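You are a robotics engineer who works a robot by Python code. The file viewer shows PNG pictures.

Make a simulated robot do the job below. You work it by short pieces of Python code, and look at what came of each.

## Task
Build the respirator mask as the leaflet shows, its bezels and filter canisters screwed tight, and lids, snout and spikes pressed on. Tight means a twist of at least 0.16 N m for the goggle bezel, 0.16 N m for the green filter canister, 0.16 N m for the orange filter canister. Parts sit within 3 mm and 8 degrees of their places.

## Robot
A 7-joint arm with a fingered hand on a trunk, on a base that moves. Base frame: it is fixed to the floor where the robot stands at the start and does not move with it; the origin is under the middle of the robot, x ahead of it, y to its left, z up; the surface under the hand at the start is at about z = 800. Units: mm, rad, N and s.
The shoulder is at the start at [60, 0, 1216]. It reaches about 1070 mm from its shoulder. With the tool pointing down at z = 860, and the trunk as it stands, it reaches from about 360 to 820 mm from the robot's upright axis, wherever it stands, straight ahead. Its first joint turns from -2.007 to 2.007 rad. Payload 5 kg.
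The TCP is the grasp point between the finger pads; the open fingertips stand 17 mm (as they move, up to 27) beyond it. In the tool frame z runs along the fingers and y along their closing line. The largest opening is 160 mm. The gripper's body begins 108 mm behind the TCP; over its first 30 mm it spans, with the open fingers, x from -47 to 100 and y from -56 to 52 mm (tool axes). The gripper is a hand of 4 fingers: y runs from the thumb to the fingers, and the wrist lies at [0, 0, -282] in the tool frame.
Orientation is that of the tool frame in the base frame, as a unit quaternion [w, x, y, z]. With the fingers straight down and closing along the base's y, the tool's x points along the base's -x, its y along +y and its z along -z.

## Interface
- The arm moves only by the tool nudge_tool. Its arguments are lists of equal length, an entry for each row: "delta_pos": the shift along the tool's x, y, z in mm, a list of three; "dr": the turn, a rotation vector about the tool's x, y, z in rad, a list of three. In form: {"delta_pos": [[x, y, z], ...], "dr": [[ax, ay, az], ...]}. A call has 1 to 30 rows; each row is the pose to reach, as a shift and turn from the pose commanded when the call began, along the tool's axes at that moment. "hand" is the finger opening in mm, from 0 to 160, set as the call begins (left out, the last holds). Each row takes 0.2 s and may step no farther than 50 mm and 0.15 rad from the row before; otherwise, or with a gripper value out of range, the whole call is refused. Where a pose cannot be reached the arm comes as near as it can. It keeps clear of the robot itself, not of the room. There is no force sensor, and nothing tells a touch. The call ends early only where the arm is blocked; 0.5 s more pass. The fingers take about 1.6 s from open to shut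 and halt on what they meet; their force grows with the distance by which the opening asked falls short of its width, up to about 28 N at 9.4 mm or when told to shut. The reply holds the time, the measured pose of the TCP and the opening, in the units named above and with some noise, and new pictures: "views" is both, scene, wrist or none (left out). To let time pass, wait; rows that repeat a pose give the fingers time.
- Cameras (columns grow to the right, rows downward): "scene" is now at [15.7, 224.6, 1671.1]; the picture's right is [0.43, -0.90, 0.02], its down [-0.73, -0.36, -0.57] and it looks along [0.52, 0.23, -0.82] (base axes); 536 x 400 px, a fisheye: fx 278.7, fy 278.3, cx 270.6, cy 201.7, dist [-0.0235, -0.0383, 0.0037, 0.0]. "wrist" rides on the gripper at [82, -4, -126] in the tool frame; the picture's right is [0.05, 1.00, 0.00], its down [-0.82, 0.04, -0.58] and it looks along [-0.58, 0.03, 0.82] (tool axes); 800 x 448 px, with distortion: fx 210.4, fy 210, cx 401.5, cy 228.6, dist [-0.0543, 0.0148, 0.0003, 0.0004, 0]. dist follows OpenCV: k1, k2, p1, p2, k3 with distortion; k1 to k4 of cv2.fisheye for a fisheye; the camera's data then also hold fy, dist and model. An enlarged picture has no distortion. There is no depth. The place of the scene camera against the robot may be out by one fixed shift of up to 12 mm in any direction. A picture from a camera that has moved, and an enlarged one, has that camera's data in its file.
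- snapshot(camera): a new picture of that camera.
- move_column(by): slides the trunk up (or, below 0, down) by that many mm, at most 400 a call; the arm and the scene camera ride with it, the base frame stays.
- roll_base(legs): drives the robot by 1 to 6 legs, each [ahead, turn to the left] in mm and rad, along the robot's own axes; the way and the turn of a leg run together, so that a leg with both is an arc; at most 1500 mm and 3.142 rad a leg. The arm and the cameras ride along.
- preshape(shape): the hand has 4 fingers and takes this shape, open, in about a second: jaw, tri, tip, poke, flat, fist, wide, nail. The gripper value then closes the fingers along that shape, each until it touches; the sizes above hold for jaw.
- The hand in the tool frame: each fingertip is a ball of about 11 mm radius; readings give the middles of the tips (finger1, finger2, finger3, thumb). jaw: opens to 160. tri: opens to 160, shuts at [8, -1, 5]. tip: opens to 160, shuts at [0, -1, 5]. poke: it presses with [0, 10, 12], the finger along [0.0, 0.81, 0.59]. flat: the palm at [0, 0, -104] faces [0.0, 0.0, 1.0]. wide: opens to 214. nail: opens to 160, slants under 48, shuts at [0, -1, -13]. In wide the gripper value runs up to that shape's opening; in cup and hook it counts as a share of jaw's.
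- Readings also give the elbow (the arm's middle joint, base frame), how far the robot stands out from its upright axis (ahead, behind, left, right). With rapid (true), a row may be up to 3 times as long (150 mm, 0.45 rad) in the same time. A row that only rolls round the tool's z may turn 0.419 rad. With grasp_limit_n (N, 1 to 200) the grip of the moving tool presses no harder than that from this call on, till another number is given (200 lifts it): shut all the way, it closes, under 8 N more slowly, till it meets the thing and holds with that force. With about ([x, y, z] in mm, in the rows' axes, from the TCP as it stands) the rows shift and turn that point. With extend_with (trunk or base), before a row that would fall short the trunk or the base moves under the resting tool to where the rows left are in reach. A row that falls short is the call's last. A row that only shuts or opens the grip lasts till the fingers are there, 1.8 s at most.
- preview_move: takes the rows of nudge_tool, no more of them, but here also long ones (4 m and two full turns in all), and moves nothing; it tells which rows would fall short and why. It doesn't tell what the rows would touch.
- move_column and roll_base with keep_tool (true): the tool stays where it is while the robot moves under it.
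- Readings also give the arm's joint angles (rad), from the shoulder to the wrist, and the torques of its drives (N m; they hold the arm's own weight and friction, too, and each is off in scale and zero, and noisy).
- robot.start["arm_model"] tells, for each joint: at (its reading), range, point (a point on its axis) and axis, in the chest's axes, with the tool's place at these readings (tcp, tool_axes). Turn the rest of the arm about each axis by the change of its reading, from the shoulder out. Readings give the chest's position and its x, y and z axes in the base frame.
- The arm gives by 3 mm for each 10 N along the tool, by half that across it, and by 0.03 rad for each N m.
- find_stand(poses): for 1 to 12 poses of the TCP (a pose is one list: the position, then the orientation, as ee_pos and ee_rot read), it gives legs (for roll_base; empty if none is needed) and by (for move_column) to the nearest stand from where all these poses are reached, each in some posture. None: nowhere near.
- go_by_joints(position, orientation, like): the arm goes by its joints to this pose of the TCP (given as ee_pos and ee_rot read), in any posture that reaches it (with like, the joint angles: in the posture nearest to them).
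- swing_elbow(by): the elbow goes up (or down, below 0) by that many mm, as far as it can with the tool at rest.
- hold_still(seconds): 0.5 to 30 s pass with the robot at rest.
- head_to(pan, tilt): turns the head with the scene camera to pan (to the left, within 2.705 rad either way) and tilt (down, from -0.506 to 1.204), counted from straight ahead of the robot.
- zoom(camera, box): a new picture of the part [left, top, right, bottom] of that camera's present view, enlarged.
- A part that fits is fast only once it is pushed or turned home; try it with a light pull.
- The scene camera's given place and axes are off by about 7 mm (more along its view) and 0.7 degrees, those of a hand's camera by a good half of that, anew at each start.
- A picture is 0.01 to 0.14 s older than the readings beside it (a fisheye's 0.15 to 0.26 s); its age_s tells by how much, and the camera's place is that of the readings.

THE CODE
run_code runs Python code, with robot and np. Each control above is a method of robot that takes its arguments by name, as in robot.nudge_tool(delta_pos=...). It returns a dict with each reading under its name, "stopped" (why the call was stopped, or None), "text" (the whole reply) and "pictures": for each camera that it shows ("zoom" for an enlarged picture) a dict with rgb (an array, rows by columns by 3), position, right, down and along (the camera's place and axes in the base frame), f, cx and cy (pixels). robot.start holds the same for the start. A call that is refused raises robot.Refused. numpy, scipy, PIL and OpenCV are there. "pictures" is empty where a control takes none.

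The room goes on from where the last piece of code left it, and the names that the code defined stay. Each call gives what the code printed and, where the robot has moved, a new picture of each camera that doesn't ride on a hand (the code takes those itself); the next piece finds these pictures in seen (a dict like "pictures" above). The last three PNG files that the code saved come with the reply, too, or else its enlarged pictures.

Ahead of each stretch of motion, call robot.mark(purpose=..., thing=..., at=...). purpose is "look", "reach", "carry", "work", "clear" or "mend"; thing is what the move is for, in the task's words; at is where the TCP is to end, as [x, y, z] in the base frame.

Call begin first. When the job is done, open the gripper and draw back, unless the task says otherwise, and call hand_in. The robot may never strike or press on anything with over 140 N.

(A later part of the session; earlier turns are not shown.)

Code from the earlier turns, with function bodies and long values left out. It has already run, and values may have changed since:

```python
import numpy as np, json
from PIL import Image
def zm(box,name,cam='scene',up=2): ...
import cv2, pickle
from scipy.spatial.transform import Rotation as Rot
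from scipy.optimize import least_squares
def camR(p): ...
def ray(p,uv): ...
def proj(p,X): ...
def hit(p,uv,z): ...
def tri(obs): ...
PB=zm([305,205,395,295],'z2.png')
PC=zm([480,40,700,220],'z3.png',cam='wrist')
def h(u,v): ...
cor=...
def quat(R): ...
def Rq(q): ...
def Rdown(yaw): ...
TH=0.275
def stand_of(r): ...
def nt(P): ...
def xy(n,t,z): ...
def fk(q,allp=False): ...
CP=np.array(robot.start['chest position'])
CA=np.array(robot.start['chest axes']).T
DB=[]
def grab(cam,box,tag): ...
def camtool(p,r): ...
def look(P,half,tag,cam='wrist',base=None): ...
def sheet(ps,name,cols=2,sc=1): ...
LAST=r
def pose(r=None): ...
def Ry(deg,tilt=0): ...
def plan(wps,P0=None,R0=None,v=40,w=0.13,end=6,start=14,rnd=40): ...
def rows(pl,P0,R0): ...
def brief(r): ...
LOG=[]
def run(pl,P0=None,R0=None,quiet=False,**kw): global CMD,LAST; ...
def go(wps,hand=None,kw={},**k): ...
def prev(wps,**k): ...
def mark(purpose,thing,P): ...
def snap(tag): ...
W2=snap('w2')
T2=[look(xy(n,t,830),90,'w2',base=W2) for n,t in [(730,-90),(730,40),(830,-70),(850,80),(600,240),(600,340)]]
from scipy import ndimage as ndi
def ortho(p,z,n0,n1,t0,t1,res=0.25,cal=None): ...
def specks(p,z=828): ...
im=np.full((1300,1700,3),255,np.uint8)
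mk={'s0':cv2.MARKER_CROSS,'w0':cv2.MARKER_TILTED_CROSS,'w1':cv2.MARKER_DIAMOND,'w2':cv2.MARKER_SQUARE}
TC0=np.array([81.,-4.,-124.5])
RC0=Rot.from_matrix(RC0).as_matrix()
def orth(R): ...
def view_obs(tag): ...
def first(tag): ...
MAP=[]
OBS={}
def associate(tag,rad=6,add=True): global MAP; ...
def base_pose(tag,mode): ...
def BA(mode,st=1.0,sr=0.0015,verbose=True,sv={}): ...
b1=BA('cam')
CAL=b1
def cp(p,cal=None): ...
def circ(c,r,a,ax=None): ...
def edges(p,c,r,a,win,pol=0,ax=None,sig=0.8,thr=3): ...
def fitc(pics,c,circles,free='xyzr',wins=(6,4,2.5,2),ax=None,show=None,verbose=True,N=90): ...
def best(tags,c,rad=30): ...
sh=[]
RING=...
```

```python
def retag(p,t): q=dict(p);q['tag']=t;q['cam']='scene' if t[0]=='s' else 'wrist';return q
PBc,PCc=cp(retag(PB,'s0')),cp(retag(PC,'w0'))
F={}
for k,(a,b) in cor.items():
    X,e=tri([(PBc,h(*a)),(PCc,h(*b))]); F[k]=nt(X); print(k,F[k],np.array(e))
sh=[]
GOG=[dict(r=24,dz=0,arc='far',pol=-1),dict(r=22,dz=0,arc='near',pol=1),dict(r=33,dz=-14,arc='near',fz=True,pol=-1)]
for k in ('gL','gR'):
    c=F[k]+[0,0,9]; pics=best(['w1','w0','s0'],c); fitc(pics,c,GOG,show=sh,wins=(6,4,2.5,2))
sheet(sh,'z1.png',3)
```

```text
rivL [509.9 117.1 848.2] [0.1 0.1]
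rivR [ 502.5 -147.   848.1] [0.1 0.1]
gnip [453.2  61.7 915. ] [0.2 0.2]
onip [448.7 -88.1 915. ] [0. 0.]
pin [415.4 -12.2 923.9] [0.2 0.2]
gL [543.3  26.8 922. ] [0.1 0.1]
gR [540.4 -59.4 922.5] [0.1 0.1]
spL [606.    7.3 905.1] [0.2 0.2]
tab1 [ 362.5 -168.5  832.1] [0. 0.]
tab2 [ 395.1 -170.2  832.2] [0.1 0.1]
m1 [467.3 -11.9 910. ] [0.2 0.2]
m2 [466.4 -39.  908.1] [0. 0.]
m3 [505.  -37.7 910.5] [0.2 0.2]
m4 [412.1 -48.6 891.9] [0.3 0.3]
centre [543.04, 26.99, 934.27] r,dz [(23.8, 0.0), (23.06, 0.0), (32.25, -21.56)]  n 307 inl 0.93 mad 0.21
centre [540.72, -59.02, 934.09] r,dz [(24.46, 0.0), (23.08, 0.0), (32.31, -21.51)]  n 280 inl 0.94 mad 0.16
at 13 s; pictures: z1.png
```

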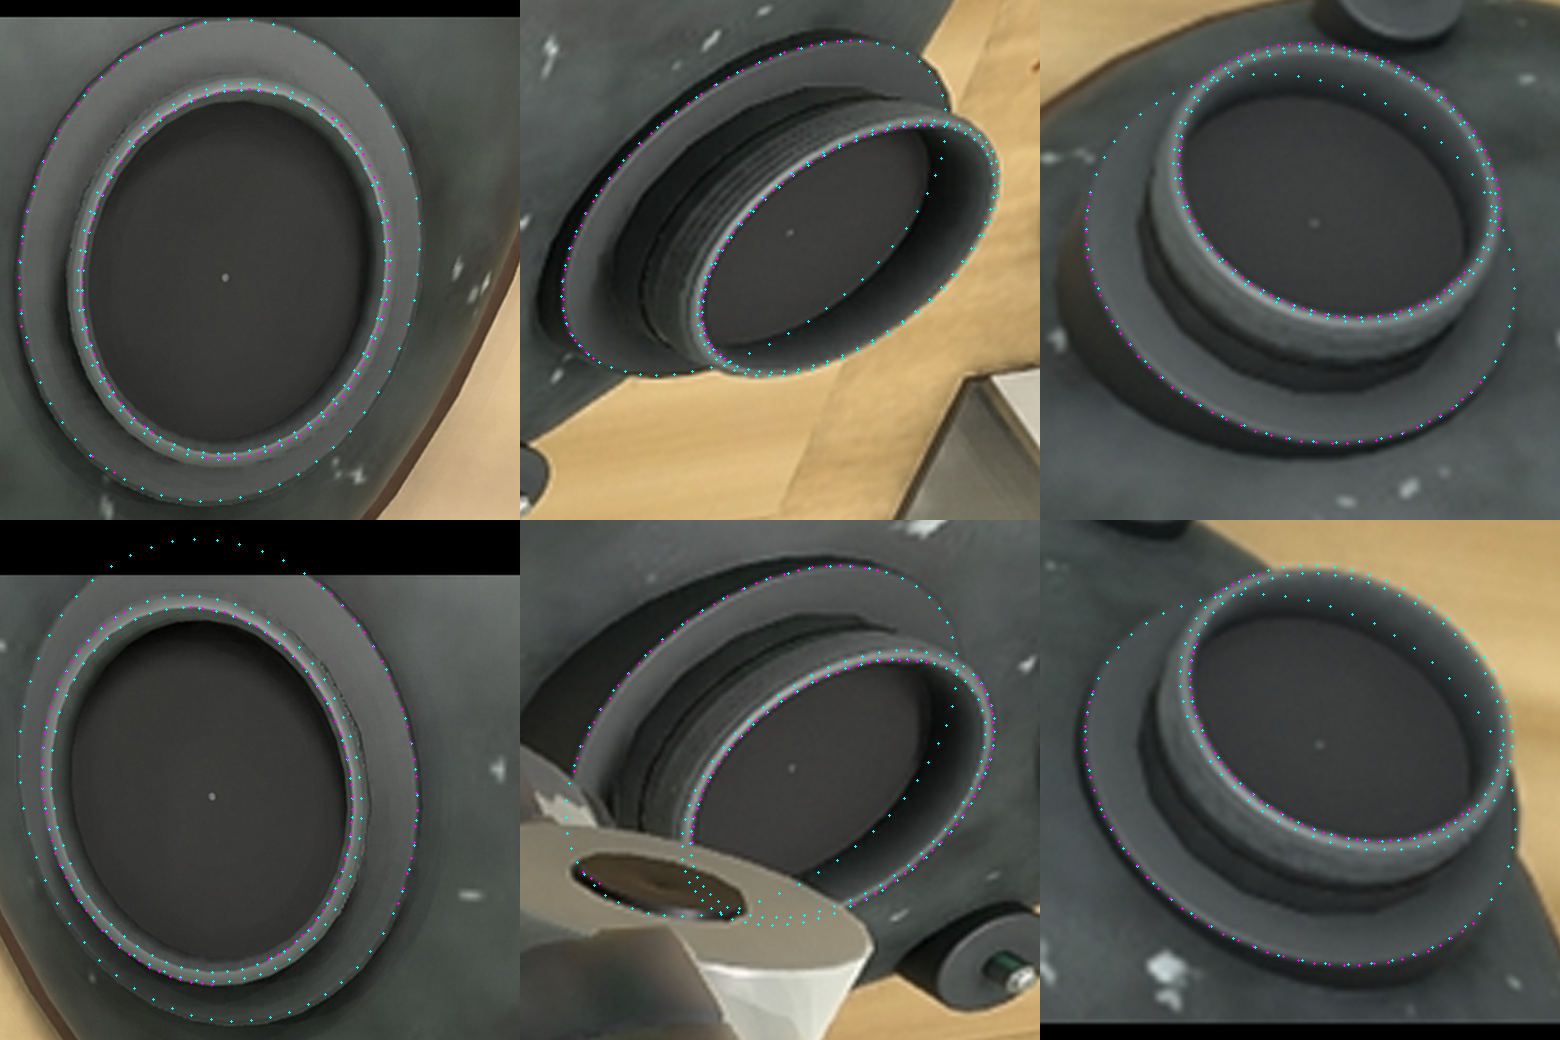

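```python
R=Ry(28); P=xy(793.6,28.9,893)-R@np.array([0,-2.8,0])
r=go([(P,R)])
W3=snap('w3')
T3=[look(xy(n,t,832),110,'w3',base=W3) for n,t in [(793,29),(735,0),(770,-60),(740,100),(880,30)]]
associate('w3'); b1=BA('cam');b2=BA('ee'); CAL=b1
def drawtips(p,r=None,R=11):
    r=r or LAST; P,Rr=pose(r); q=cp(p); im=p['rgb'].copy()
    for t in r['fingertips']:
        c=P+Rr@np.array(t); d=c-q['position']; d/=np.linalg.norm(d); a=np.cross(d,[0,0,1]);a/=np.linalg.norm(a);b=np.cross(d,a)
        for u in proj(q,[c+R*(np.cos(x)*a+np.sin(x)*b) for x in np.linspace(0,6.28,50)]):
            if np.abs(u).max()<3000: cv2.circle(im,(int(round(u[0])),int(round(u[1]))),1,(0,255,255),-1)
    return im
pt=look(pose()[0],130,'w3x',base=W3); pt['tag']='w3'; DB.pop()
sheet([drawtips(pt),W3['rgb']],'z1.png',1,sc=2)
```

```text
t 14.5 ntz [792.6  34.6 893.3] yaw 28.3 zax [   -1.     8. -1000.] grip 77.7 tips [[29.9, 124.1, -14.9], [0.1, 48.9, 5.9], [-30.0, 124.4, -15.4], [-0.4, -51.9, 4.1]] 
   q [0.449, 0.929, 0.29, 1.44, -0.56, 0.953, -2.402] tau [-0.93, -34.99, 4.84, -7.72, 0.02, 0.02, -0.1] trunk [-825.0, 165.0] stopped None
w3 cam in tool [  82.3   -5.3 -125.1] [-578.7   28.4  815.1]
w3 10 matched 10
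cam cost 19.8 z 832.43 +- 3.16 he [ 0.4 -1.7 -2.  -5.3  5.3  0.2] [2.  2.4 2.7 1.  2.  2.7]
   w1 46 rms px 0.06 [-0.4  0.4  0.6] [-0.7 -0.7 -0.4]
   w2 30 rms px 0.04 [-0.1 -0.2 -0.5] [-0.1  0.6  1.8]
   w0 24 rms px 0.05 [0.2 0.2 0.1] [ 0.5 -0.5 -0.4]
   s0 51 rms px 0.10 [  2.5  -4.  -14.5] [  3.9  -4.4 -17.6]
   w3 10 rms px 0.04 [ 0.2 -0.3 -0.1] [ 0.2  0.2 -0.8]
ee cost 26.4 z 831.18 +- 3.16 he [-0.4 -2.5 -2.6 -4.6  4.  -1.8] [2.  2.4 2.7 1.  2.  2.7]
   w1 46 rms px 0.06 [-1.2 -0.   0. ] [-1.6  0.6  0.5]
   w2 30 rms px 0.04 [0.8 1.1 0.1] [ 1.9  0.7 -0.4]
   w0 24 rms px 0.05 [ 0.3  0.1 -0.1] [0.3 0.3 0.9]
   s0 51 rms px 0.10 [  0.1  -2.3 -12.8] [  3.6  -4.7 -19.1]
   w3 10 rms px 0.06 [ 0.1 -1.1 -0.1] [ 0.3 -1.6 -0.7]
at 15 s; pictures: scene, z1.png
```

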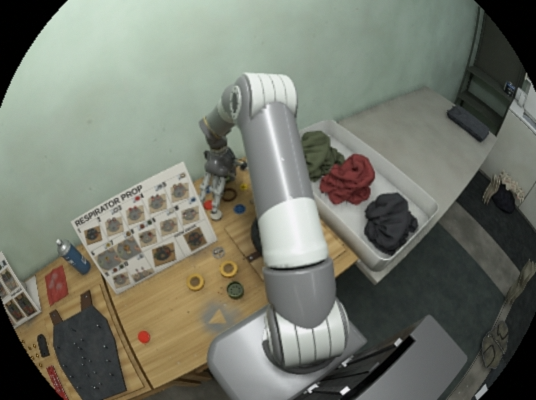

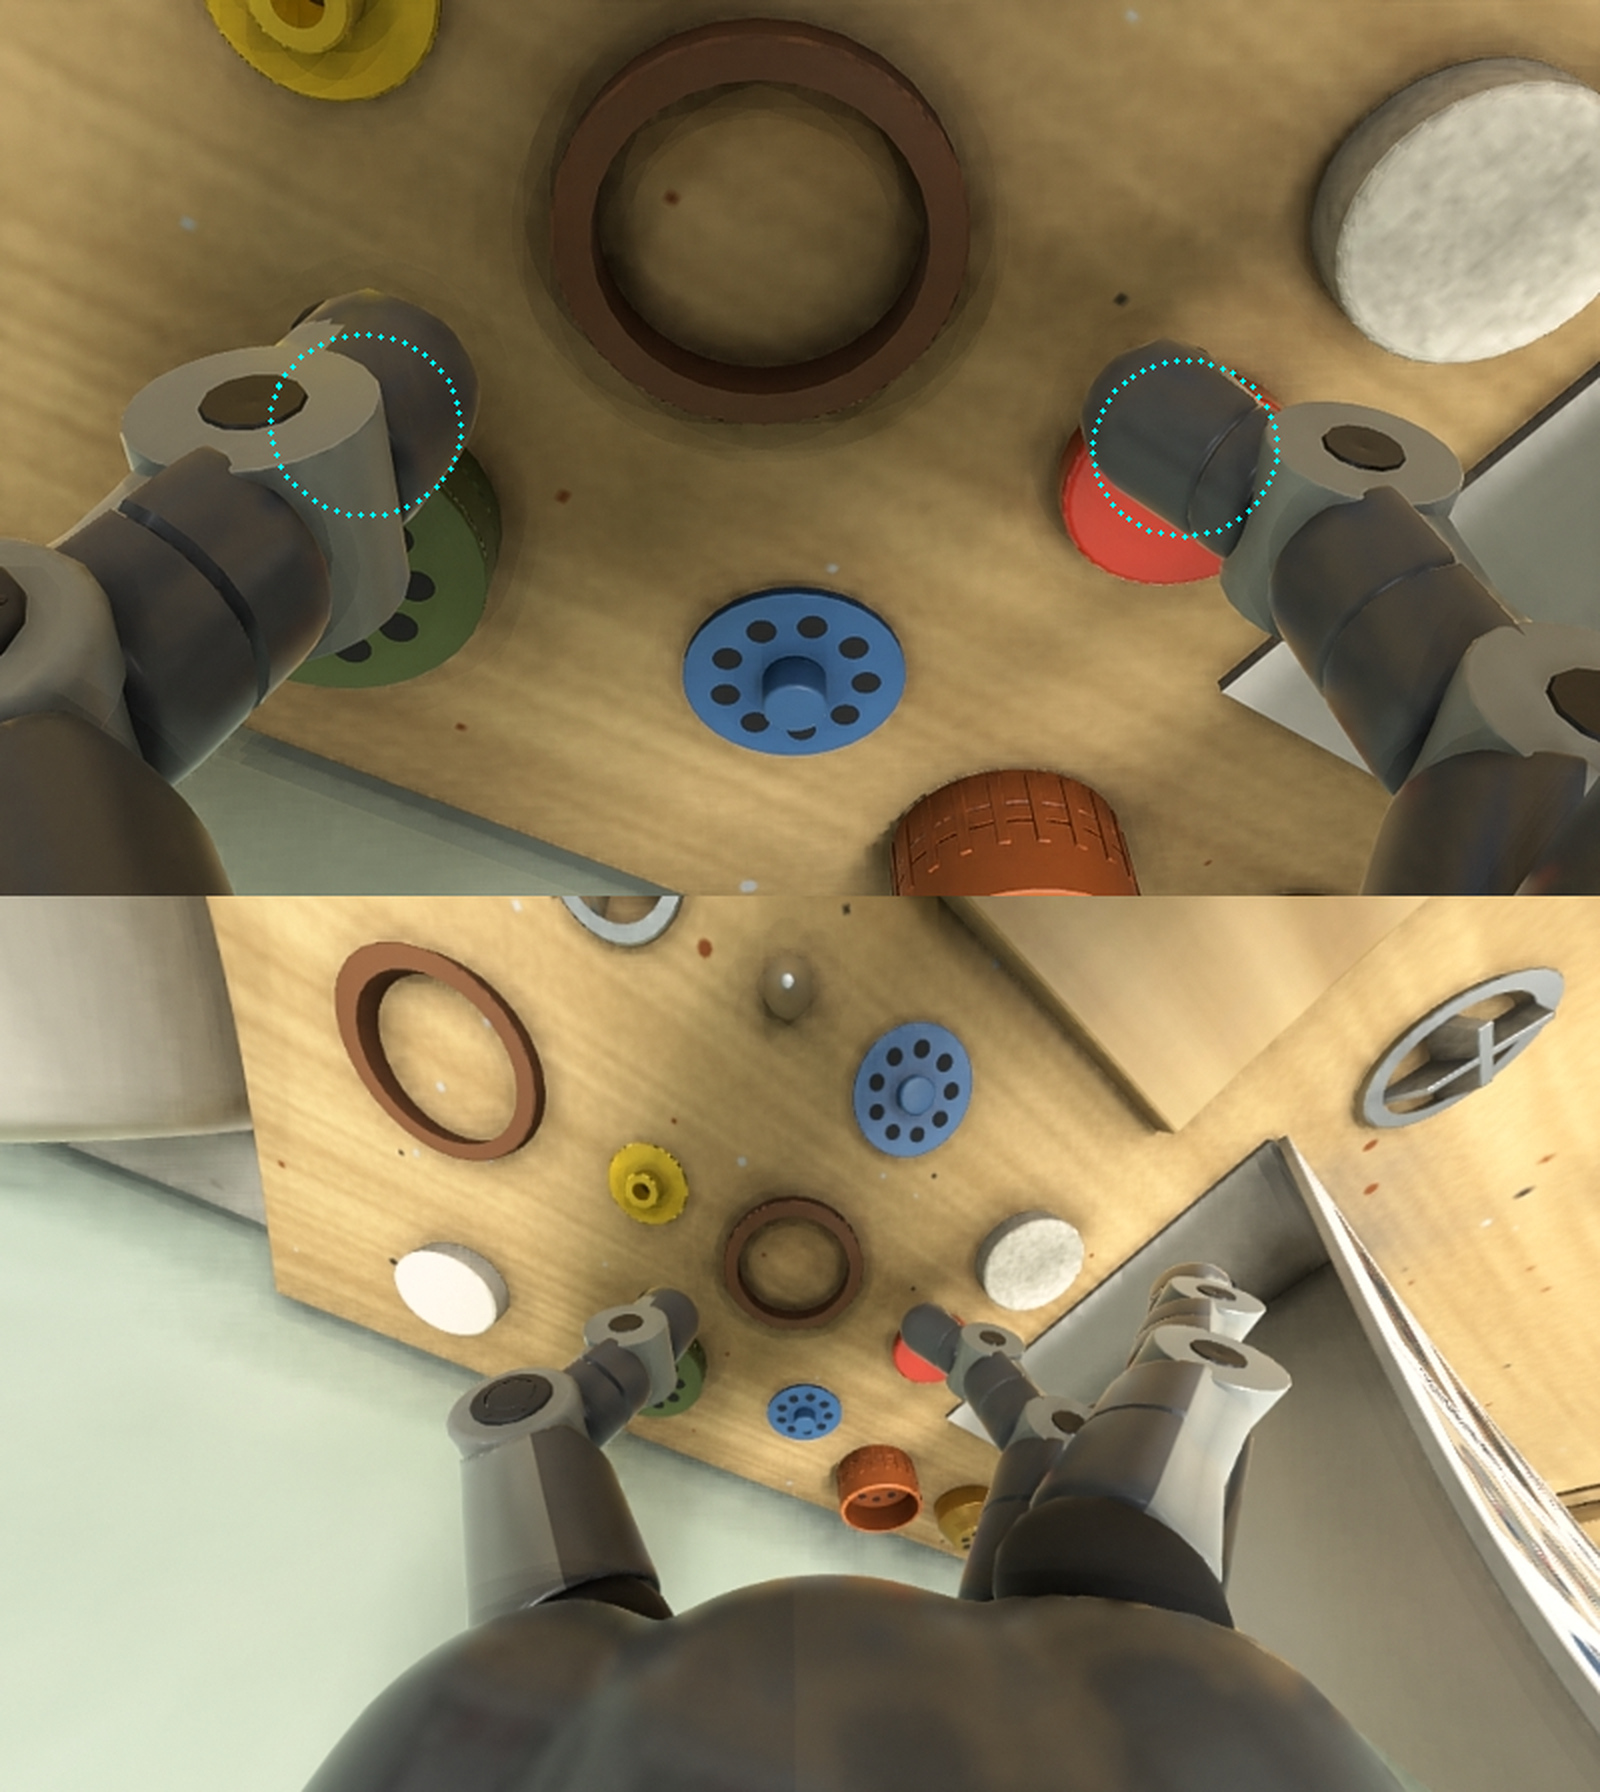

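```python
for md in ('cam','ee'):
    BA(md,st=0.15,sr=0.0002,sv={'w0':(3,0.005)})
for t in ('w1','w2','w3'):
    p=first(t); P,R=p['ee']; Pc,Rc=b1['C'][t]
    print(t,'BA cam in ee',R.T@(Pc-P),Rot.from_matrix((R@RC0).T@Rc).as_rotvec()*1000,' BA cam vs given',nt(Pc-p['position']),Rot.from_matrix(orth(camR(p)).T@Rc).as_rotvec()*1000)
for r in LOG:
    CPn=np.array(r['chest position']);CAn=np.array(r['chest axes']).T
    q=np.array(r['joint angles']); P,Rt=fk(q); P=CA@P+CP-np.array([-1,0,1216.]); Rt=CA@Rt
    print(nt(CPn+CAn@P),nt(np.array(r['ee_pos'])),nt((CAn@Rt)[:,2]*1000),r['chest position'],r['chest axes'])
```

```text
cam cost 83.9 z 833.13 +- 2.93 he [ 0.9 -2.4 -2.2 -5.8  5.5  0.6] [0.8 2.1 2.5 0.7 2.2 3.1]
   w1 46 rms px 0.11 [0.1 0.  0.2] [ 0.  -0.2 -0.5]
   w2 30 rms px 0.16 [-0.2  0.  -0.4] [-0.1  0.2  0.8]
   w0 24 rms px 0.07 [ 0.5  0.6 -0.4] [ 0.9 -0.2 -0.8]
   s0 51 rms px 0.12 [  3.6  -4.6 -14.9] [  4.9  -3.9 -17.8]
   w3 10 rms px 0.18 [ 0.1 -0.   0.2] [ 0.  -0.  -0.3]
ee cost 278.7 z 836.50 +- 2.92 he [-2.5 -3.  -9.6 -5.2  0.3  3.1] [0.8 2.1 2.5 0.7 2.2 3.1]
   w1 46 rms px 0.15 [-0.5 -0.6 -0.2] [-1.   0.3  0.5]
   w2 30 rms px 0.19 [0.7 1.2 0.1] [ 1.2 -0.1 -0.3]
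   w0 24 rms px 0.05 [-0.  -0.3 -0. ] [0.5 0.9 1.2]
   s0 51 rms px 0.11 [-1.9 -1.9 -7.4] [  3.4  -4.8 -25.2]
   w3 10 rms px 0.18 [-0.2 -0.6  0.1] [-0.2 -0.  -0.2]
w1 BA cam in ee [  84.9   -4.6 -124.6] [-4.1  4.1 -4.1]  BA cam vs given [-2.9  0.8  1.2] [-6.   4.6  0.1]
w2 BA cam in ee [  83.1   -3.6 -125.3] [-4.7  6.4 -1.2]  BA cam vs given [-2.7 -0.4  0.1] [-4.7  6.4 -1.2]
w3 BA cam in ee [  84.8   -5.3 -125.6] [-7.1  3.7 -2.8]  BA cam vs given [-2.3 -1.3  0.5] [-5.2  5.1  1. ]
[ 716.6   13.6 1008.2] [ 714.9   10.1 1008.4] [   -2.2    -3.3 -1000. ] [58.0, 239.1, 1215.9] [[0.9699, 0.2436, 0.0001], [-0.2436, 0.9699, 0.0], [-0.0001, -0.0001, 1.0]]
[793.4  35.2 893.5] [792.6  34.6 893.3] [    2.6     8.5 -1000. ] [58.3, 238.9, 1215.9] [[0.9699, 0.2436, -0.0002], [-0.2436, 0.9699, 0.0003], [0.0002, -0.0003, 1.0]]
at 15 s; pictures: none, as the robot has not moved
```

```python
CAL=BA('cam',st=0.6,sr=0.0012,verbose=False,sv={'w0':(2,0.003)})
TC=np.array([83.3,-4.6,-125.3]); RC=RC0@Rot.from_rotvec(np.array([-5.3,5.0,-1.5])/1000).as_matrix()
def vis(p):
    q=cp(p); R=camR(q)@RC.T; return q['position']-R@TC,R
def showvis(p):
    P,R=vis(p); print('vis ntz',nt(P),'yaw %.1f'%((np.degrees(np.arctan2(-R[0,1],R[1,1])-TH)+180)%360-180),'zax',np.round(nt(R[:,2]*1000)))
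def gov(p,wps,hand=None,kw={},**k):
    P0,R0=vis(p); kw=dict(kw)
    if hand is not None: kw['hand']=float(hand)
    return run(plan(wps,P0,R0,**k),P0,R0,**kw)
print(CAL['z']); showvis(W3)
c,cs,_=fitc(best(['w1','w2','w3','s0'],[793.6,28.9,840]),[793.6,28.9,840.4],RING); ring1=c
R=Ry(28); P=xy(c[0],c[1],CAL['z']+17.3)-R@np.array([0,-1.5,0]); print(nt(P))
r=gov(W3,[(P,R)],v=20,end=3)
W4=snap('w4'); showvis(W4)
pt=look(pose()[0]+[0,0,-10],130,'w4',base=W4)
sheet([drawtips(pt),W4['rgb']],'z1.png',1,sc=2)
```

```text
833.0567862545615
vis ntz [791.4  33.4 894. ] yaw 28.3 zax [    2.     7. -1000.]
centre [791.52, 29.2, 841.18] r,dz [(32.0, 0.0), (25.14, 0.0), (31.84, -7.55), (25.64, -8.12)]  n 451 inl 0.95 mad 0.12
[790.8  30.5 850.4]
t 16.0 ntz [791.9  31.  857.5] yaw 27.7 zax [    4.     0. -1000.] grip 74.2 tips [[29.9, 124.1, -14.9], [0.1, 50.7, 4.9], [-30.0, 124.4, -15.4], [-0.4, -51.9, 4.1]] 
   q [0.44, 0.993, 0.274, 1.426, -0.564, 0.892, -2.365] tau [-0.62, -26.9, 3.07, -4.82, -0.26, -0.14, -0.07] trunk [-825.0, 165.0] stopped None
w4 cam in tool [  80.3   -4.6 -124.6] [-576.8   30.5  816.4]
vis ntz [791.6  31.6 857.4] yaw 27.8 zax [    3.     1. -1000.]
at 16 s; pictures: scene, z1.png
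```

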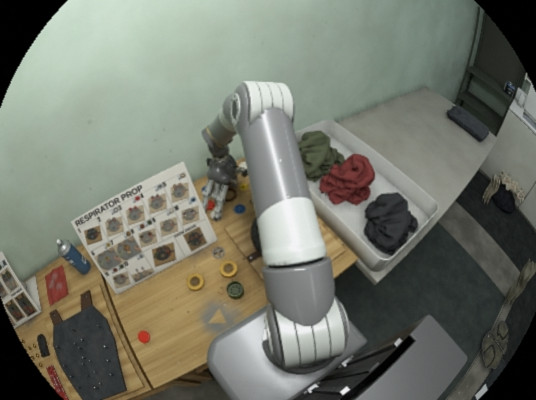

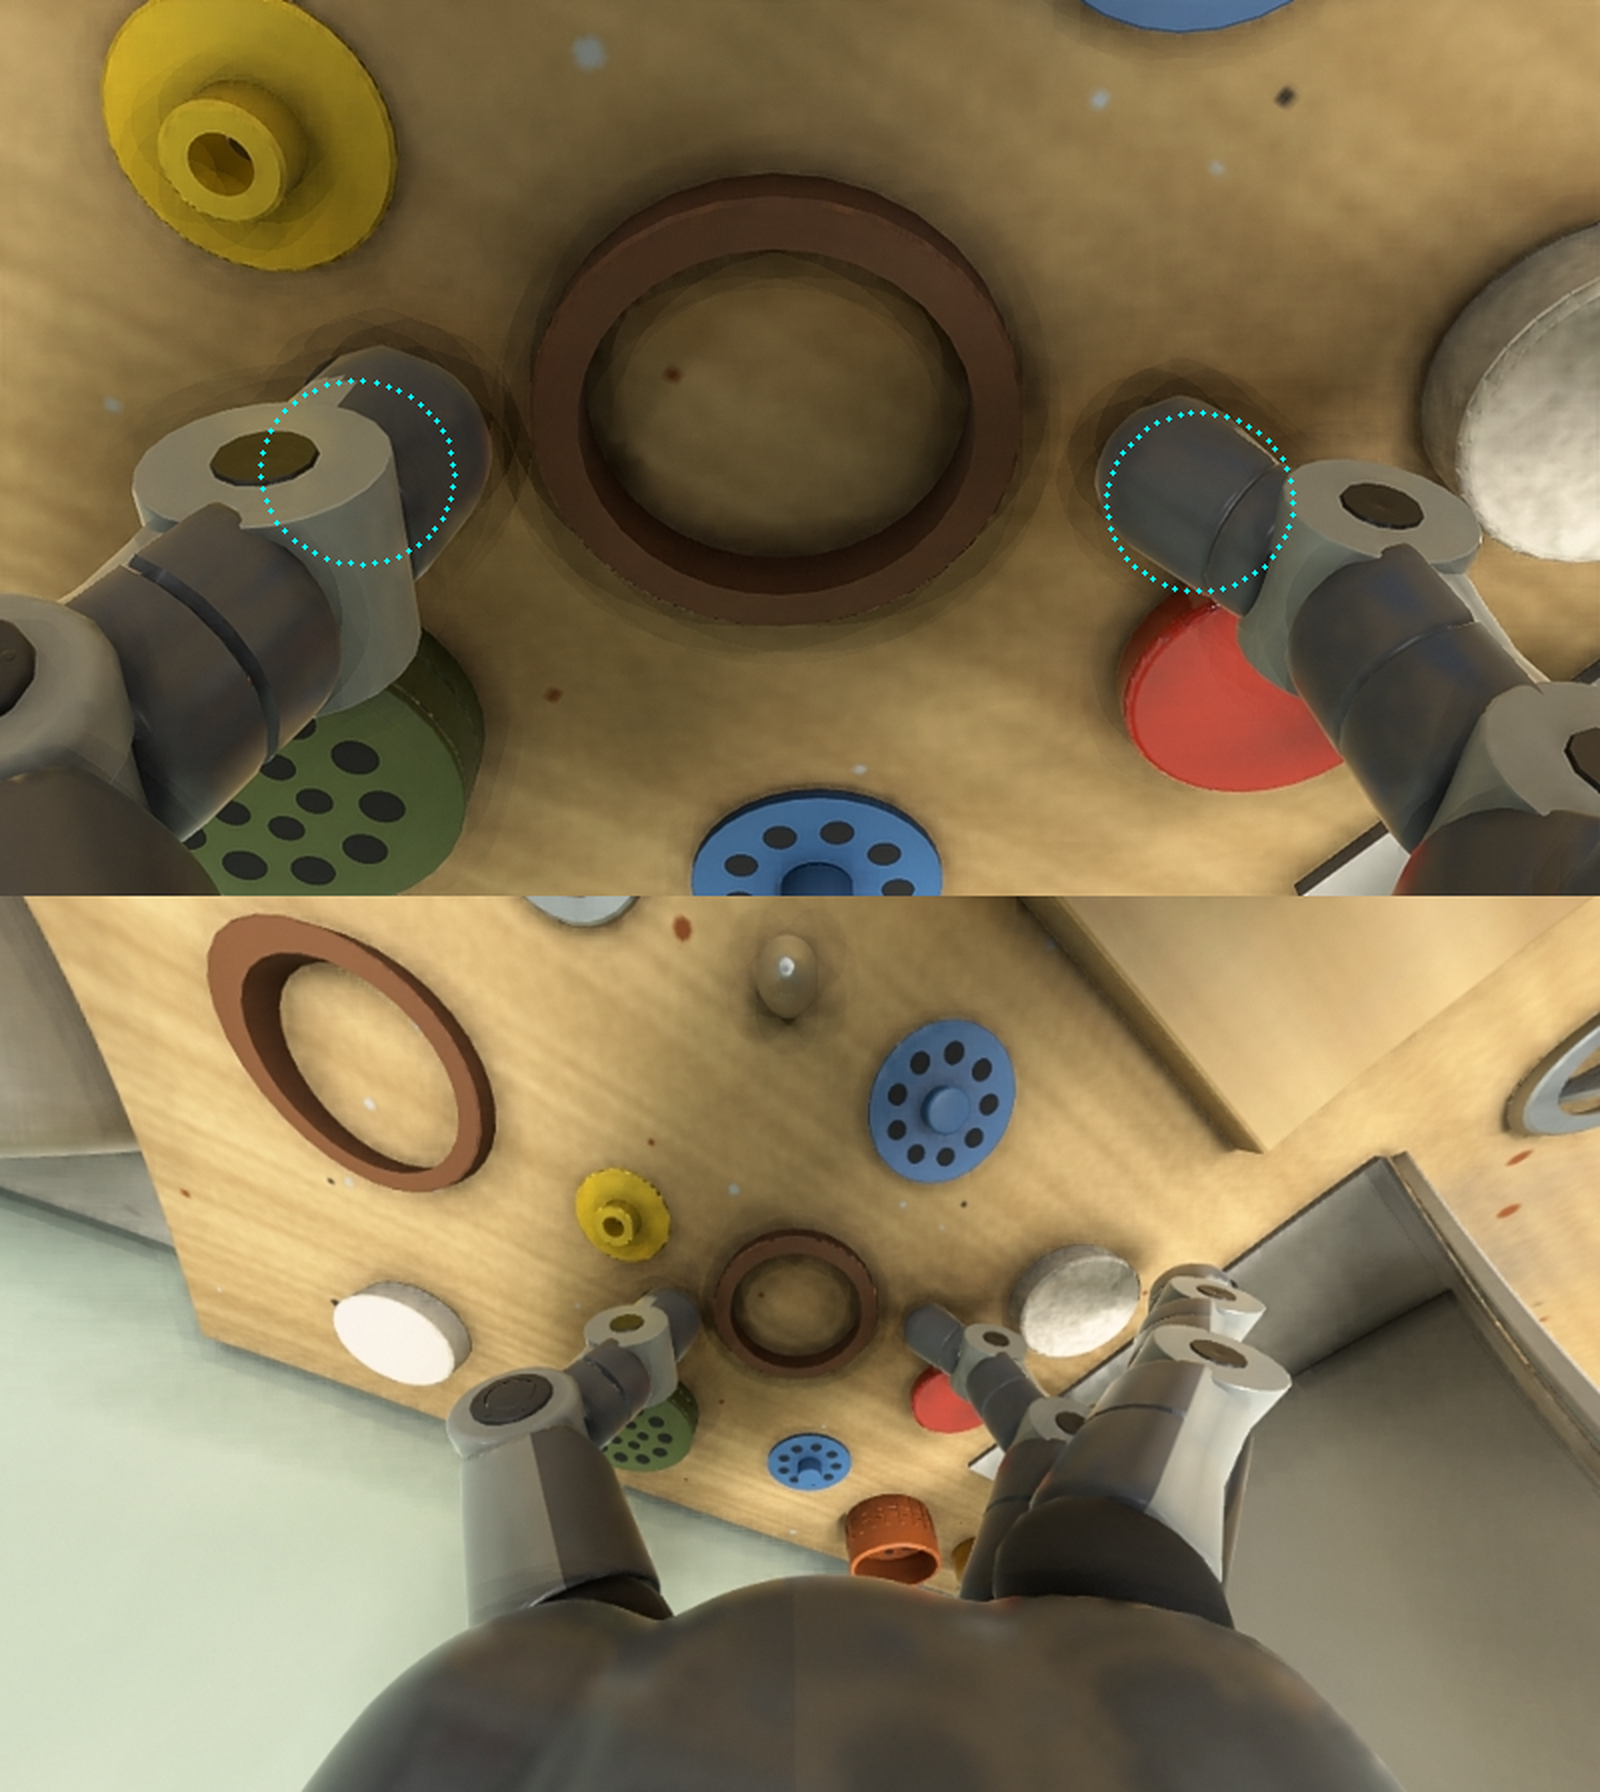

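```python
def rel(d,n=1,hand=None,dr=(0,0,0),quiet=False,**kw):
    """straight move by d (n,t,z), from the commanded pose"""
    global LAST
    R=pose()[1]; dd=R.T@xy(*d); dr=np.array(dr,float)
    if hand is not None: kw['hand']=float(hand)
    r=robot.nudge_tool(delta_pos=[[float(x) for x in dd*(i+1)/n] for i in range(n)],dr=[[float(x) for x in dr*(i+1)/n] for i in range(n)],**kw); LAST=r;LOG.append(r)
    if r['stopped']: print(r['text'])
    if not quiet: brief(r)
    return r
def grip(w,lim=None):
    return rel((0,0,0),hand=w,**({} if lim is None else {'grasp_limit_n':lim}))
T4=[look(xy(n,t,832),130,'w4',base=W4) for n,t in [(735,0),(770,-70),(740,110)]]
rel((0,0,6.5))
grip(0,7)
W5=snap('w5'); showvis(W5)
pt=look(pose()[0]+[0,0,-10],130,'w5',base=W5)
sheet([pt],'z1.png',1,sc=2)
```

```text
t 16.6 ntz [791.4  31.7 858.7] yaw 27.6 zax [    2.     2. -1000.] grip 77.4 tips [[29.9, 124.1, -14.9], [-0.2, 48.8, 7.1], [-30.0, 124.4, -15.4], [-0.4, -51.9, 4.1]] 
   q [0.442, 0.99, 0.276, 1.428, -0.564, 0.897, -2.367] tau [-1.6, -31.99, 3.79, -6.12, -0.22, -0.05, -0.04] trunk [-825.0, 165.0] stopped None
t 20.1 ntz [791.5  31.9 856.8] yaw 27.6 zax [    5.    -6. -1000.] grip 0.0 tips [[29.9, 124.1, -14.9], [-0.5, 7.8, -11.8], [-30.0, 124.4, -15.4], [0.0, -11.8, -12.4]] 
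   q [0.436, 0.988, 0.271, 1.435, -0.565, 0.885, -2.354] tau [-0.97, -34.63, 4.46, -7.77, -0.09, 0.1, -0.07] trunk [-825.0, 165.0] stopped None
w5 cam in tool [  81.3   -5.5 -125.2] [-576.3   34.   816.5]
vis ntz [790.5  31.6 857.3] yaw 27.9 zax [    3.    -4. -1000.]
at 20 s; pictures: scene, z1.png
```

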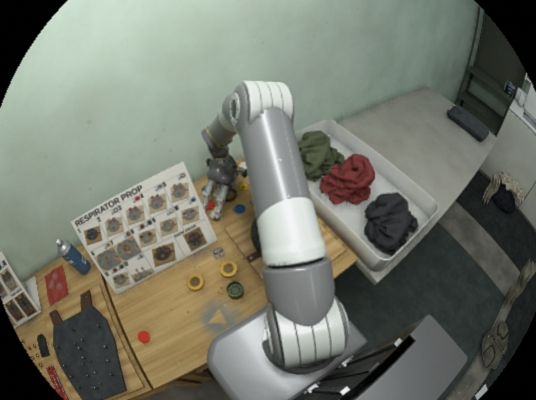

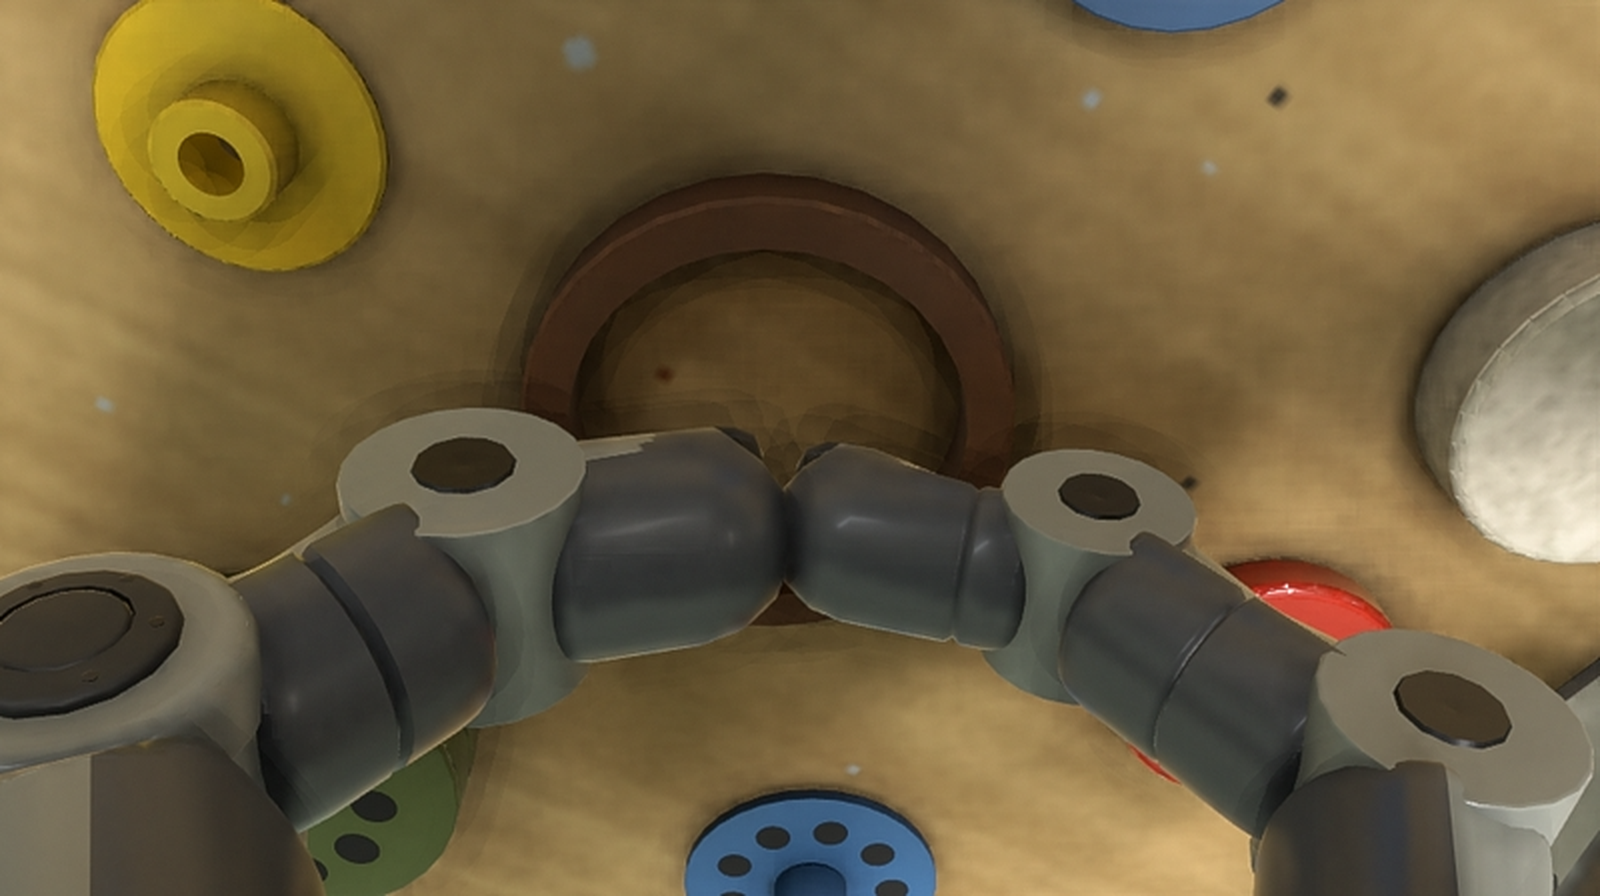

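```python
def rayT(p,uv): # ray in tool axes
    return RC@np.r_[(np.array(uv)-[p['cx'],p['cy']])/p['f'],1]
d=rayT(pt,h(787,535)); print(d/d[2]*100)
for tz in (-125.3,-128,-130,-132): print(tz,'cam x,y for tips at (0,-2,-12.1):',np.array([0,-2])-d[:2]/d[2]*(-12.1-tz))
# joint caps seen at several openings
T5=[look(xy(n,t,832),130,'w5',base=W5) for n,t in [(735,0),(770,-70),(740,110)]]
associate('w4');associate('w5'); CAL=BA('cam',st=0.6,sr=0.0012,sv={'w0':(2,0.003)})
ps=look(pose()[0],45,'s1',cam='scene'); DB.pop(); Image.fromarray(ps['rgb']).resize((1072,1072),Image.LANCZOS).save('z1.png')
```

```text
[-70.4   3.5 100. ]
-125.3 cam x,y for tips at (0,-2,-12.1): [79.7 -6. ]
-128 cam x,y for tips at (0,-2,-12.1): [81.6 -6. ]
-130 cam x,y for tips at (0,-2,-12.1): [83.  -6.1]
-132 cam x,y for tips at (0,-2,-12.1): [84.4 -6.2]
w4 9 matched 8
w5 9 matched 8
cam cost 26.8 z 833.05 +- 3.00 he [ 1.4 -1.7 -2.  -5.3  5.8 -0.8] [1.4 2.2 2.6 1.  2.3 3.1]
   w1 46 rms px 0.06 [-0.1  0.3  0.4] [-0.4 -0.7 -0.6]
   w2 30 rms px 0.04 [ 0.2 -0.2 -0.4] [0.1 0.5 1.5]
   w0 24 rms px 0.05 [ 0.7  0.5 -0.2] [ 0.8 -0.6 -0.7]
   s0 51 rms px 0.10 [  3.3  -3.9 -15.1] [  4.   -4.4 -16.7]
   w3 10 rms px 0.05 [ 0.5 -0.1  0.1] [ 0.3  0.1 -1.1]
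   w4 8 rms px 0.04 [-0.5 -0.3  0.3] [-0.3  0.   1.3]
   w5 8 rms px 0.05 [-0.1  0.3 -0.3] [ 0.1  0.  -0.9]
at 20 s; pictures: z1.png
```

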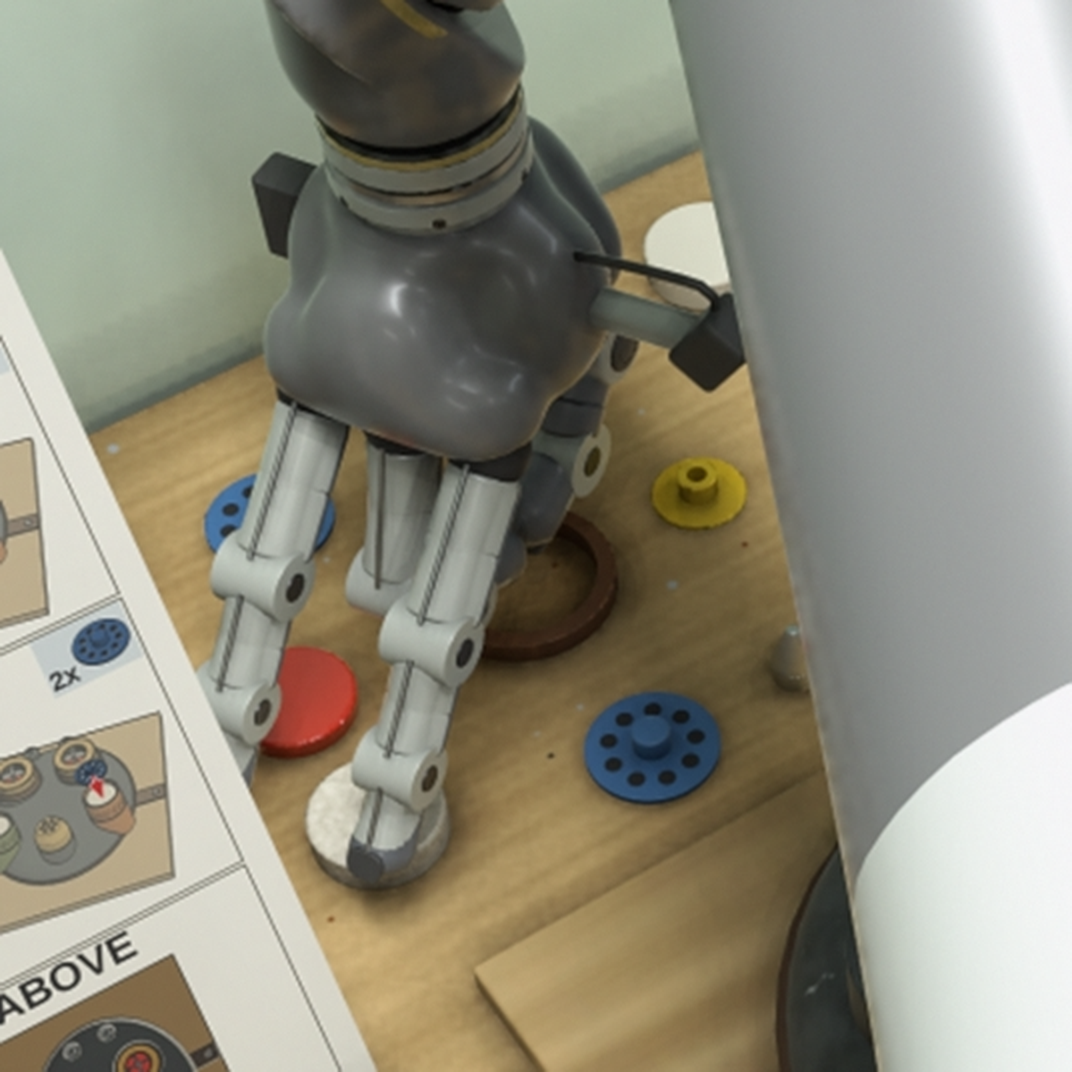

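```python
HEP=RC0.T@(np.array([83.7,-5.6,-131.0])-np.array([81.3,-4.8,-124.8]))
def BA(mode='cam',st=0.6,sr=0.0012,verbose=True,sv={'w0':(2,0.003)},tags=None):
    tags=tags or list(OBS); cnt=np.bincount(np.concatenate([OBS[t][1] for t in tags]),minlength=len(MAP)); use=np.where(cnt>=2)[0]; ix=-np.ones(len(MAP),int); ix[use]=np.arange(len(use))
    B={t:base_pose(t,mode) for t in tags}; isw={t:first(t)['cam']=='wrist' for t in tags}
    nv=len(tags)
    def cams(x):
        out={}
        for k,t in enumerate(tags):
            P,R=B[t]; d=x[7+6*k:13+6*k]
            if isw[t]: P=P+R@x[1:4]; R=R@Rot.from_rotvec(x[4:7]/1000).as_matrix()
            out[t]=(P+d[:3],Rot.from_rotvec(d[3:]/1000).as_matrix()@R)
        return out
    def f(x,split=False):
        C=cams(x); M=np.c_[x[7+6*nv:].reshape(-1,2),np.full(len(use),x[0])]; res=[];pr=[(RC0@(x[1:4]-HEP))/[1.5,1,0.3],x[4:7]/6.]
        for k,t in enumerate(tags):
            o,ids=OBS[t]; m=ix[ids]>=0; c=(M[ix[ids[m]]]-C[t][0])@C[t][1]
            res.append(((c[:,:2]/c[:,2:]-o[m,:2])*o[m,2:3]/0.2).ravel())
            d=x[7+6*k:13+6*k]; a,b=sv.get(t,(st,sr)) if isw[t] else (15,0.02)
            pr+= [d[:3]/a,d[3:]/1000/b]
        if split: return res
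        res=np.concatenate(res); res=np.sign(res)*np.sqrt(2*4*(np.sqrt(1+res**2/4)-1))
        return np.concatenate([res]+pr)
    x0=np.r_[835,np.zeros(6+6*nv),np.array(MAP)[use].ravel()]
    s_=least_squares(f,x0); x=s_.x; cov=np.linalg.inv(s_.jac.T@s_.jac); sd=np.sqrt(np.diag(cov))
    if verbose:
        print(mode,'cost %.1f'%(2*s_.cost),'z %.2f +- %.2f'%(x[0],sd[0]),'he',x[1:7],sd[1:7],'TC',RC0@x[1:4]+[81.3,-4.8,-124.8])
        for k,(t,rs) in enumerate(zip(tags,f(x,True))): print('  ',t,len(rs)//2,'rms px %.2f'%(0.2*np.sqrt((rs**2).mean()) if len(rs) else 0),nt(x[7+6*k:10+6*k]),nt(x[10+6*k:13+6*k]))
    return dict(z=x[0],he=x[1:7],C=cams(x),M=x[7+6*nv:].reshape(-1,2),use=use,mode=mode)
CAL=BA(); TC=np.array([83.7,-5.6,-131.0]); ZT=CAL['z']
c,cs,_=fitc(best(['w1','w2','w3','w4'],[791.5,29,ZT+8]),[791.5,29,ZT+8],RING); ring1=c
showvis(W5)
R=Ry(28); P=xy(c[0],c[1],ZT+19.5)-R@np.array([0,-1.5,0]); print(nt(P))
mark('mend','goggle ring',P)
rel((0,0,26),n=2,hand=60)
r=robot.preshape(shape='tip'); LAST=r; brief(r)
```

```text
cam cost 49.5 z 838.32 +- 0.62 he [ 0.1  1.2 -6.8 -5.3  5.6 -0.6] [0.8 1.  0.7 0.7 1.9 2.7] TC [  84.2   -4.9 -131. ]
   w1 46 rms px 0.05 [0.1 0.3 0.5] [-0.5 -0.9 -0.7]
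   w2 30 rms px 0.04 [ 0.3 -0.2 -0.4] [0.1 0.6 1.5]
   w0 24 rms px 0.05 [ 1.1  0.2 -0. ] [ 0.8 -0.6 -0.7]
   s0 51 rms px 0.10 [ 2.9 -4.7 -9.3] [  3.8  -4.6 -17.1]
   w3 10 rms px 0.04 [ 0.4 -0.1  0. ] [ 0.4  0.3 -1.1]
   w4 8 rms px 0.02 [-0.7 -0.3  0.2] [-0.2  0.   1.4]
   w5 8 rms px 0.04 [-0.3  0.2 -0.4] [ 0. -0. -1.]
centre [792.08, 28.74, 846.43] r,dz [(32.12, 0.0), (24.58, 0.0), (31.87, -7.25), (25.71, -8.05)]  n 409 inl 0.87 mad 0.17
vis ntz [790.3  32.3 856.7] yaw 27.8 zax [    3.    -4. -1000.]
[791.4  30.1 857.8]
t 20.9 ntz [789.2  31.7 883.9] yaw 27.6 zax [    6.    -3. -1000.] grip 56.1 tips [[29.9, 124.3, -13.9], [-0.1, 39.2, -3.1], [-30.0, 124.6, -14.2], [0.3, -39.0, -4.6]] 
   q [0.445, 0.937, 0.281, 1.454, -0.565, 0.922, -2.374] tau [-1.23, -33.45, 4.52, -8.12, -0.09, 0.12, -0.12] trunk [-825.0, 165.0] stopped None
t 21.8 ntz [789.7  30.5 883.7] yaw 27.6 zax [    4.    -4. -1000.] grip 159.5 tips [[30.2, 125.6, -15.2], [-0.8, 89.6, 6.7], [-30.6, 124.3, -15.1], [0.2, -87.7, 5.8]] 
   q [0.445, 0.939, 0.281, 1.45, -0.565, 0.925, -2.375] tau [-1.09, -34.44, 4.57, -7.87, -0.09, 0.08, -0.06] trunk [-825.0, 165.0] stopped None
at 22 s; pictures: scene
```

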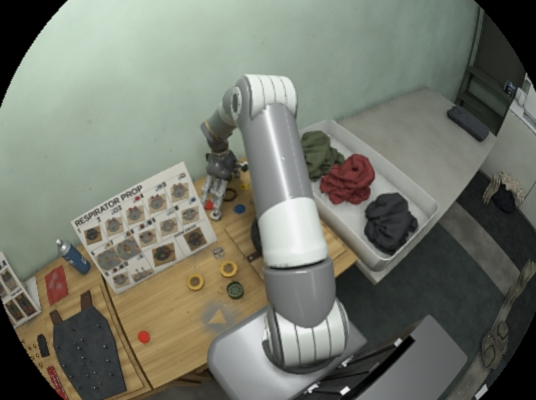

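```python
TC=np.array([84.2,-5.3,-131.0])
def relpath(ds,hand=None,quiet=False,**kw):
    global LAST
    R=pose()[1]
    if hand is not None: kw['hand']=float(hand)
    r=robot.nudge_tool(delta_pos=[[float(x) for x in R.T@xy(*d)] for d in ds],dr=[[0,0,0]]*len(ds),**kw); LAST=r;LOG.append(r)
    if r['stopped']: print(r['text'])
    if not quiet: brief(r)
    return r
relpath([np.array([0.8,-1.0,-24.3])*f for f in (0.1,0.25,0.5,0.75,0.92,1)],hand=76)
grip(50,7)
W6=snap('w6'); showvis(W6)
pt=look(pose()[0]+[0,0,-10],130,'w6',base=W6)
sheet([pt],'z1.png',1,sc=2)
```

```text
t 23.5 ntz [792.   29.5 859.4] yaw 27.6 zax [    4.    -4. -1000.] grip 83.4 tips [[30.2, 125.6, -15.2], [0.2, 48.8, 5.9], [-30.6, 124.3, -15.1], [-0.8, -56.0, 4.9]] 
   q [0.44, 0.988, 0.272, 1.428, -0.569, 0.894, -2.361] tau [-0.82, -35.37, 4.5, -7.52, -0.04, -0.01, -0.06] trunk [-825.0, 165.0] stopped None
t 24.8 ntz [792.5  29.7 861.2] yaw 27.6 zax [    7.    -7. -1000.] grip 52.4 tips [[30.8, 112.5, -5.1], [-0.1, 32.2, 6.1], [-30.5, 112.2, -4.8], [-0.2, -41.9, 3.5]] 
   q [0.438, 0.986, 0.272, 1.429, -0.569, 0.892, -2.358] tau [-1.44, -32.69, 3.84, -6.49, -0.12, -0.07, -0.05] trunk [-825.0, 165.0] stopped None
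w6 cam in tool [  79.8   -5.4 -123.1] [-575.2   32.3  817.2]
vis ntz [793.5  30.4 859.3] yaw 27.9 zax [    5.    -8. -1000.]
at 25 s; pictures: scene, z1.png
```

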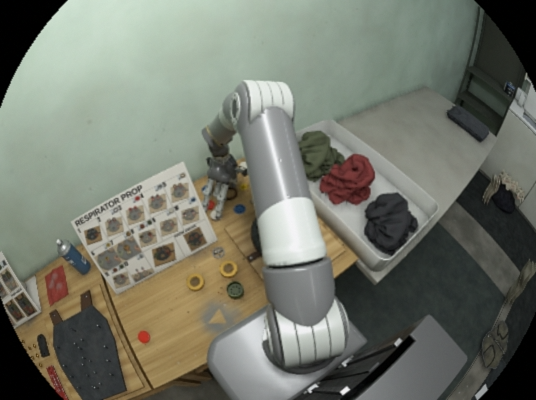

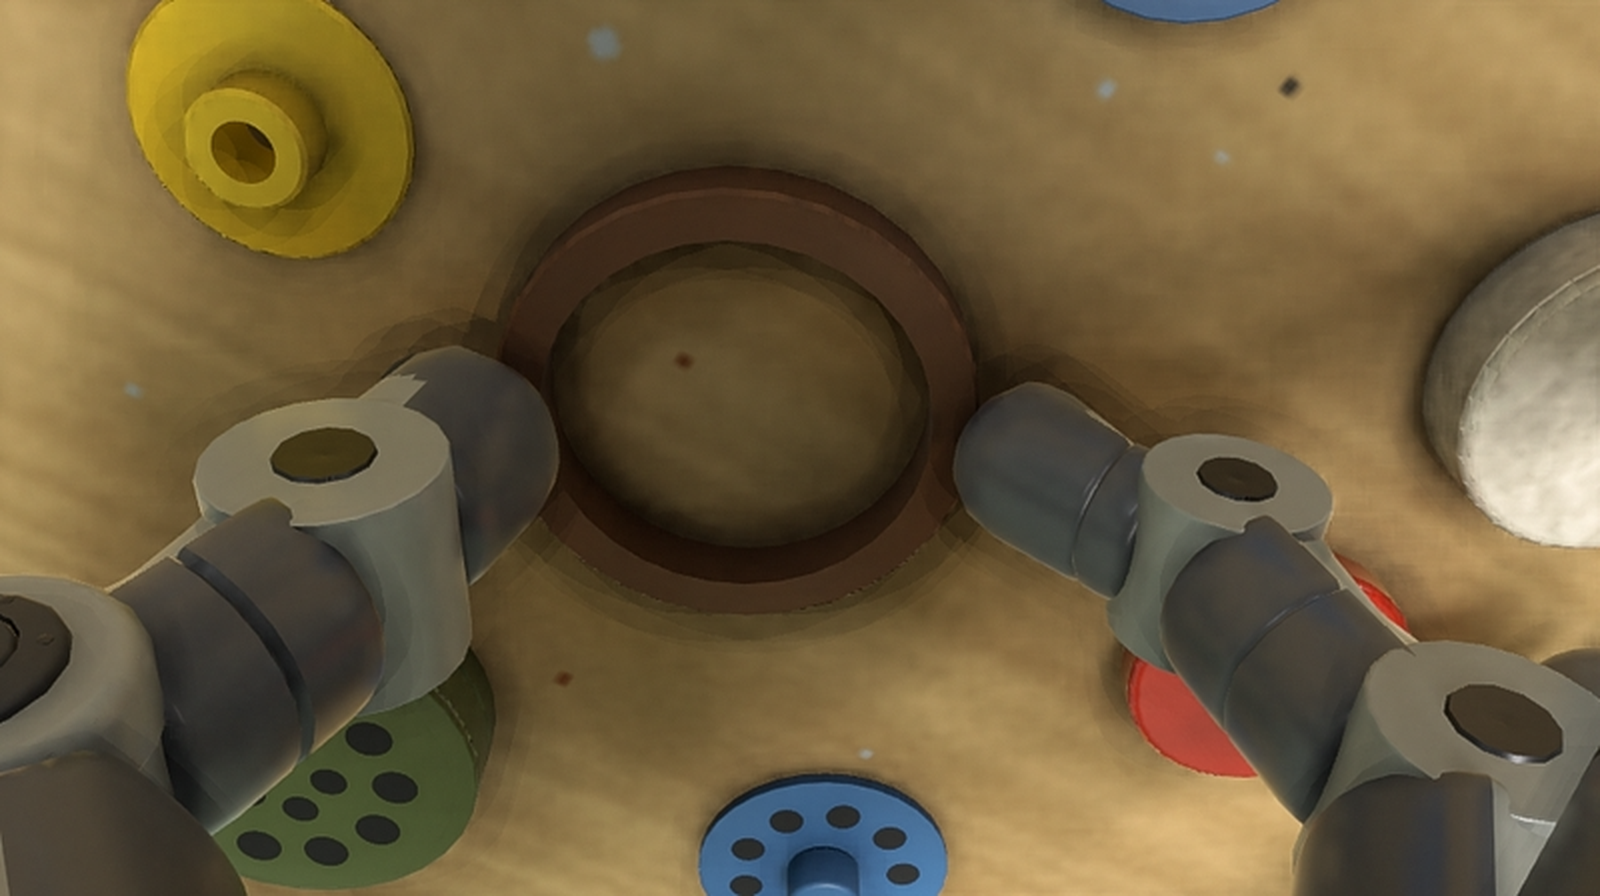

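```python
def drawtips(p,R=(9,9,9,11),r=None):
    r=r or LAST; P,Rr=vis(p); q=cp(p); im=p['rgb'].copy()
    for t,Rad in zip(r['fingertips'],R):
        c=P+Rr@np.array(t); d=c-q['position']; d/=np.linalg.norm(d); a=np.cross(d,[0,0,1]);a/=np.linalg.norm(a);b=np.cross(d,a)
        for u in proj(q,[c]+[c+Rad*(np.cos(x)*a+np.sin(x)*b) for x in np.linspace(0,6.28,50)]):
            if np.abs(u).max()<3000: cv2.circle(im,(int(round(u[0])),int(round(u[1]))),1,(0,255,255),-1)
    return im
def peek(P,half,tag,cam='wrist',base=None):
    p=look(P,half,tag,cam,base); DB.pop(); return p
P,R=vis(W6)
a=peek(P+R@[0,36,4],67,'w6',base=W6); b=peek(P+R@[0,-42,4],67,'w6',base=W6)
sheet([drawtips(a),drawtips(b)],'z1.png',1,sc=2)
ps=peek(P,30,'s1',cam='scene'); Image.fromarray(ps['rgb']).resize((1072,1072),Image.LANCZOS).save('z2.png')
```

```text
at 25 s; pictures: z1.png, z2.png
```

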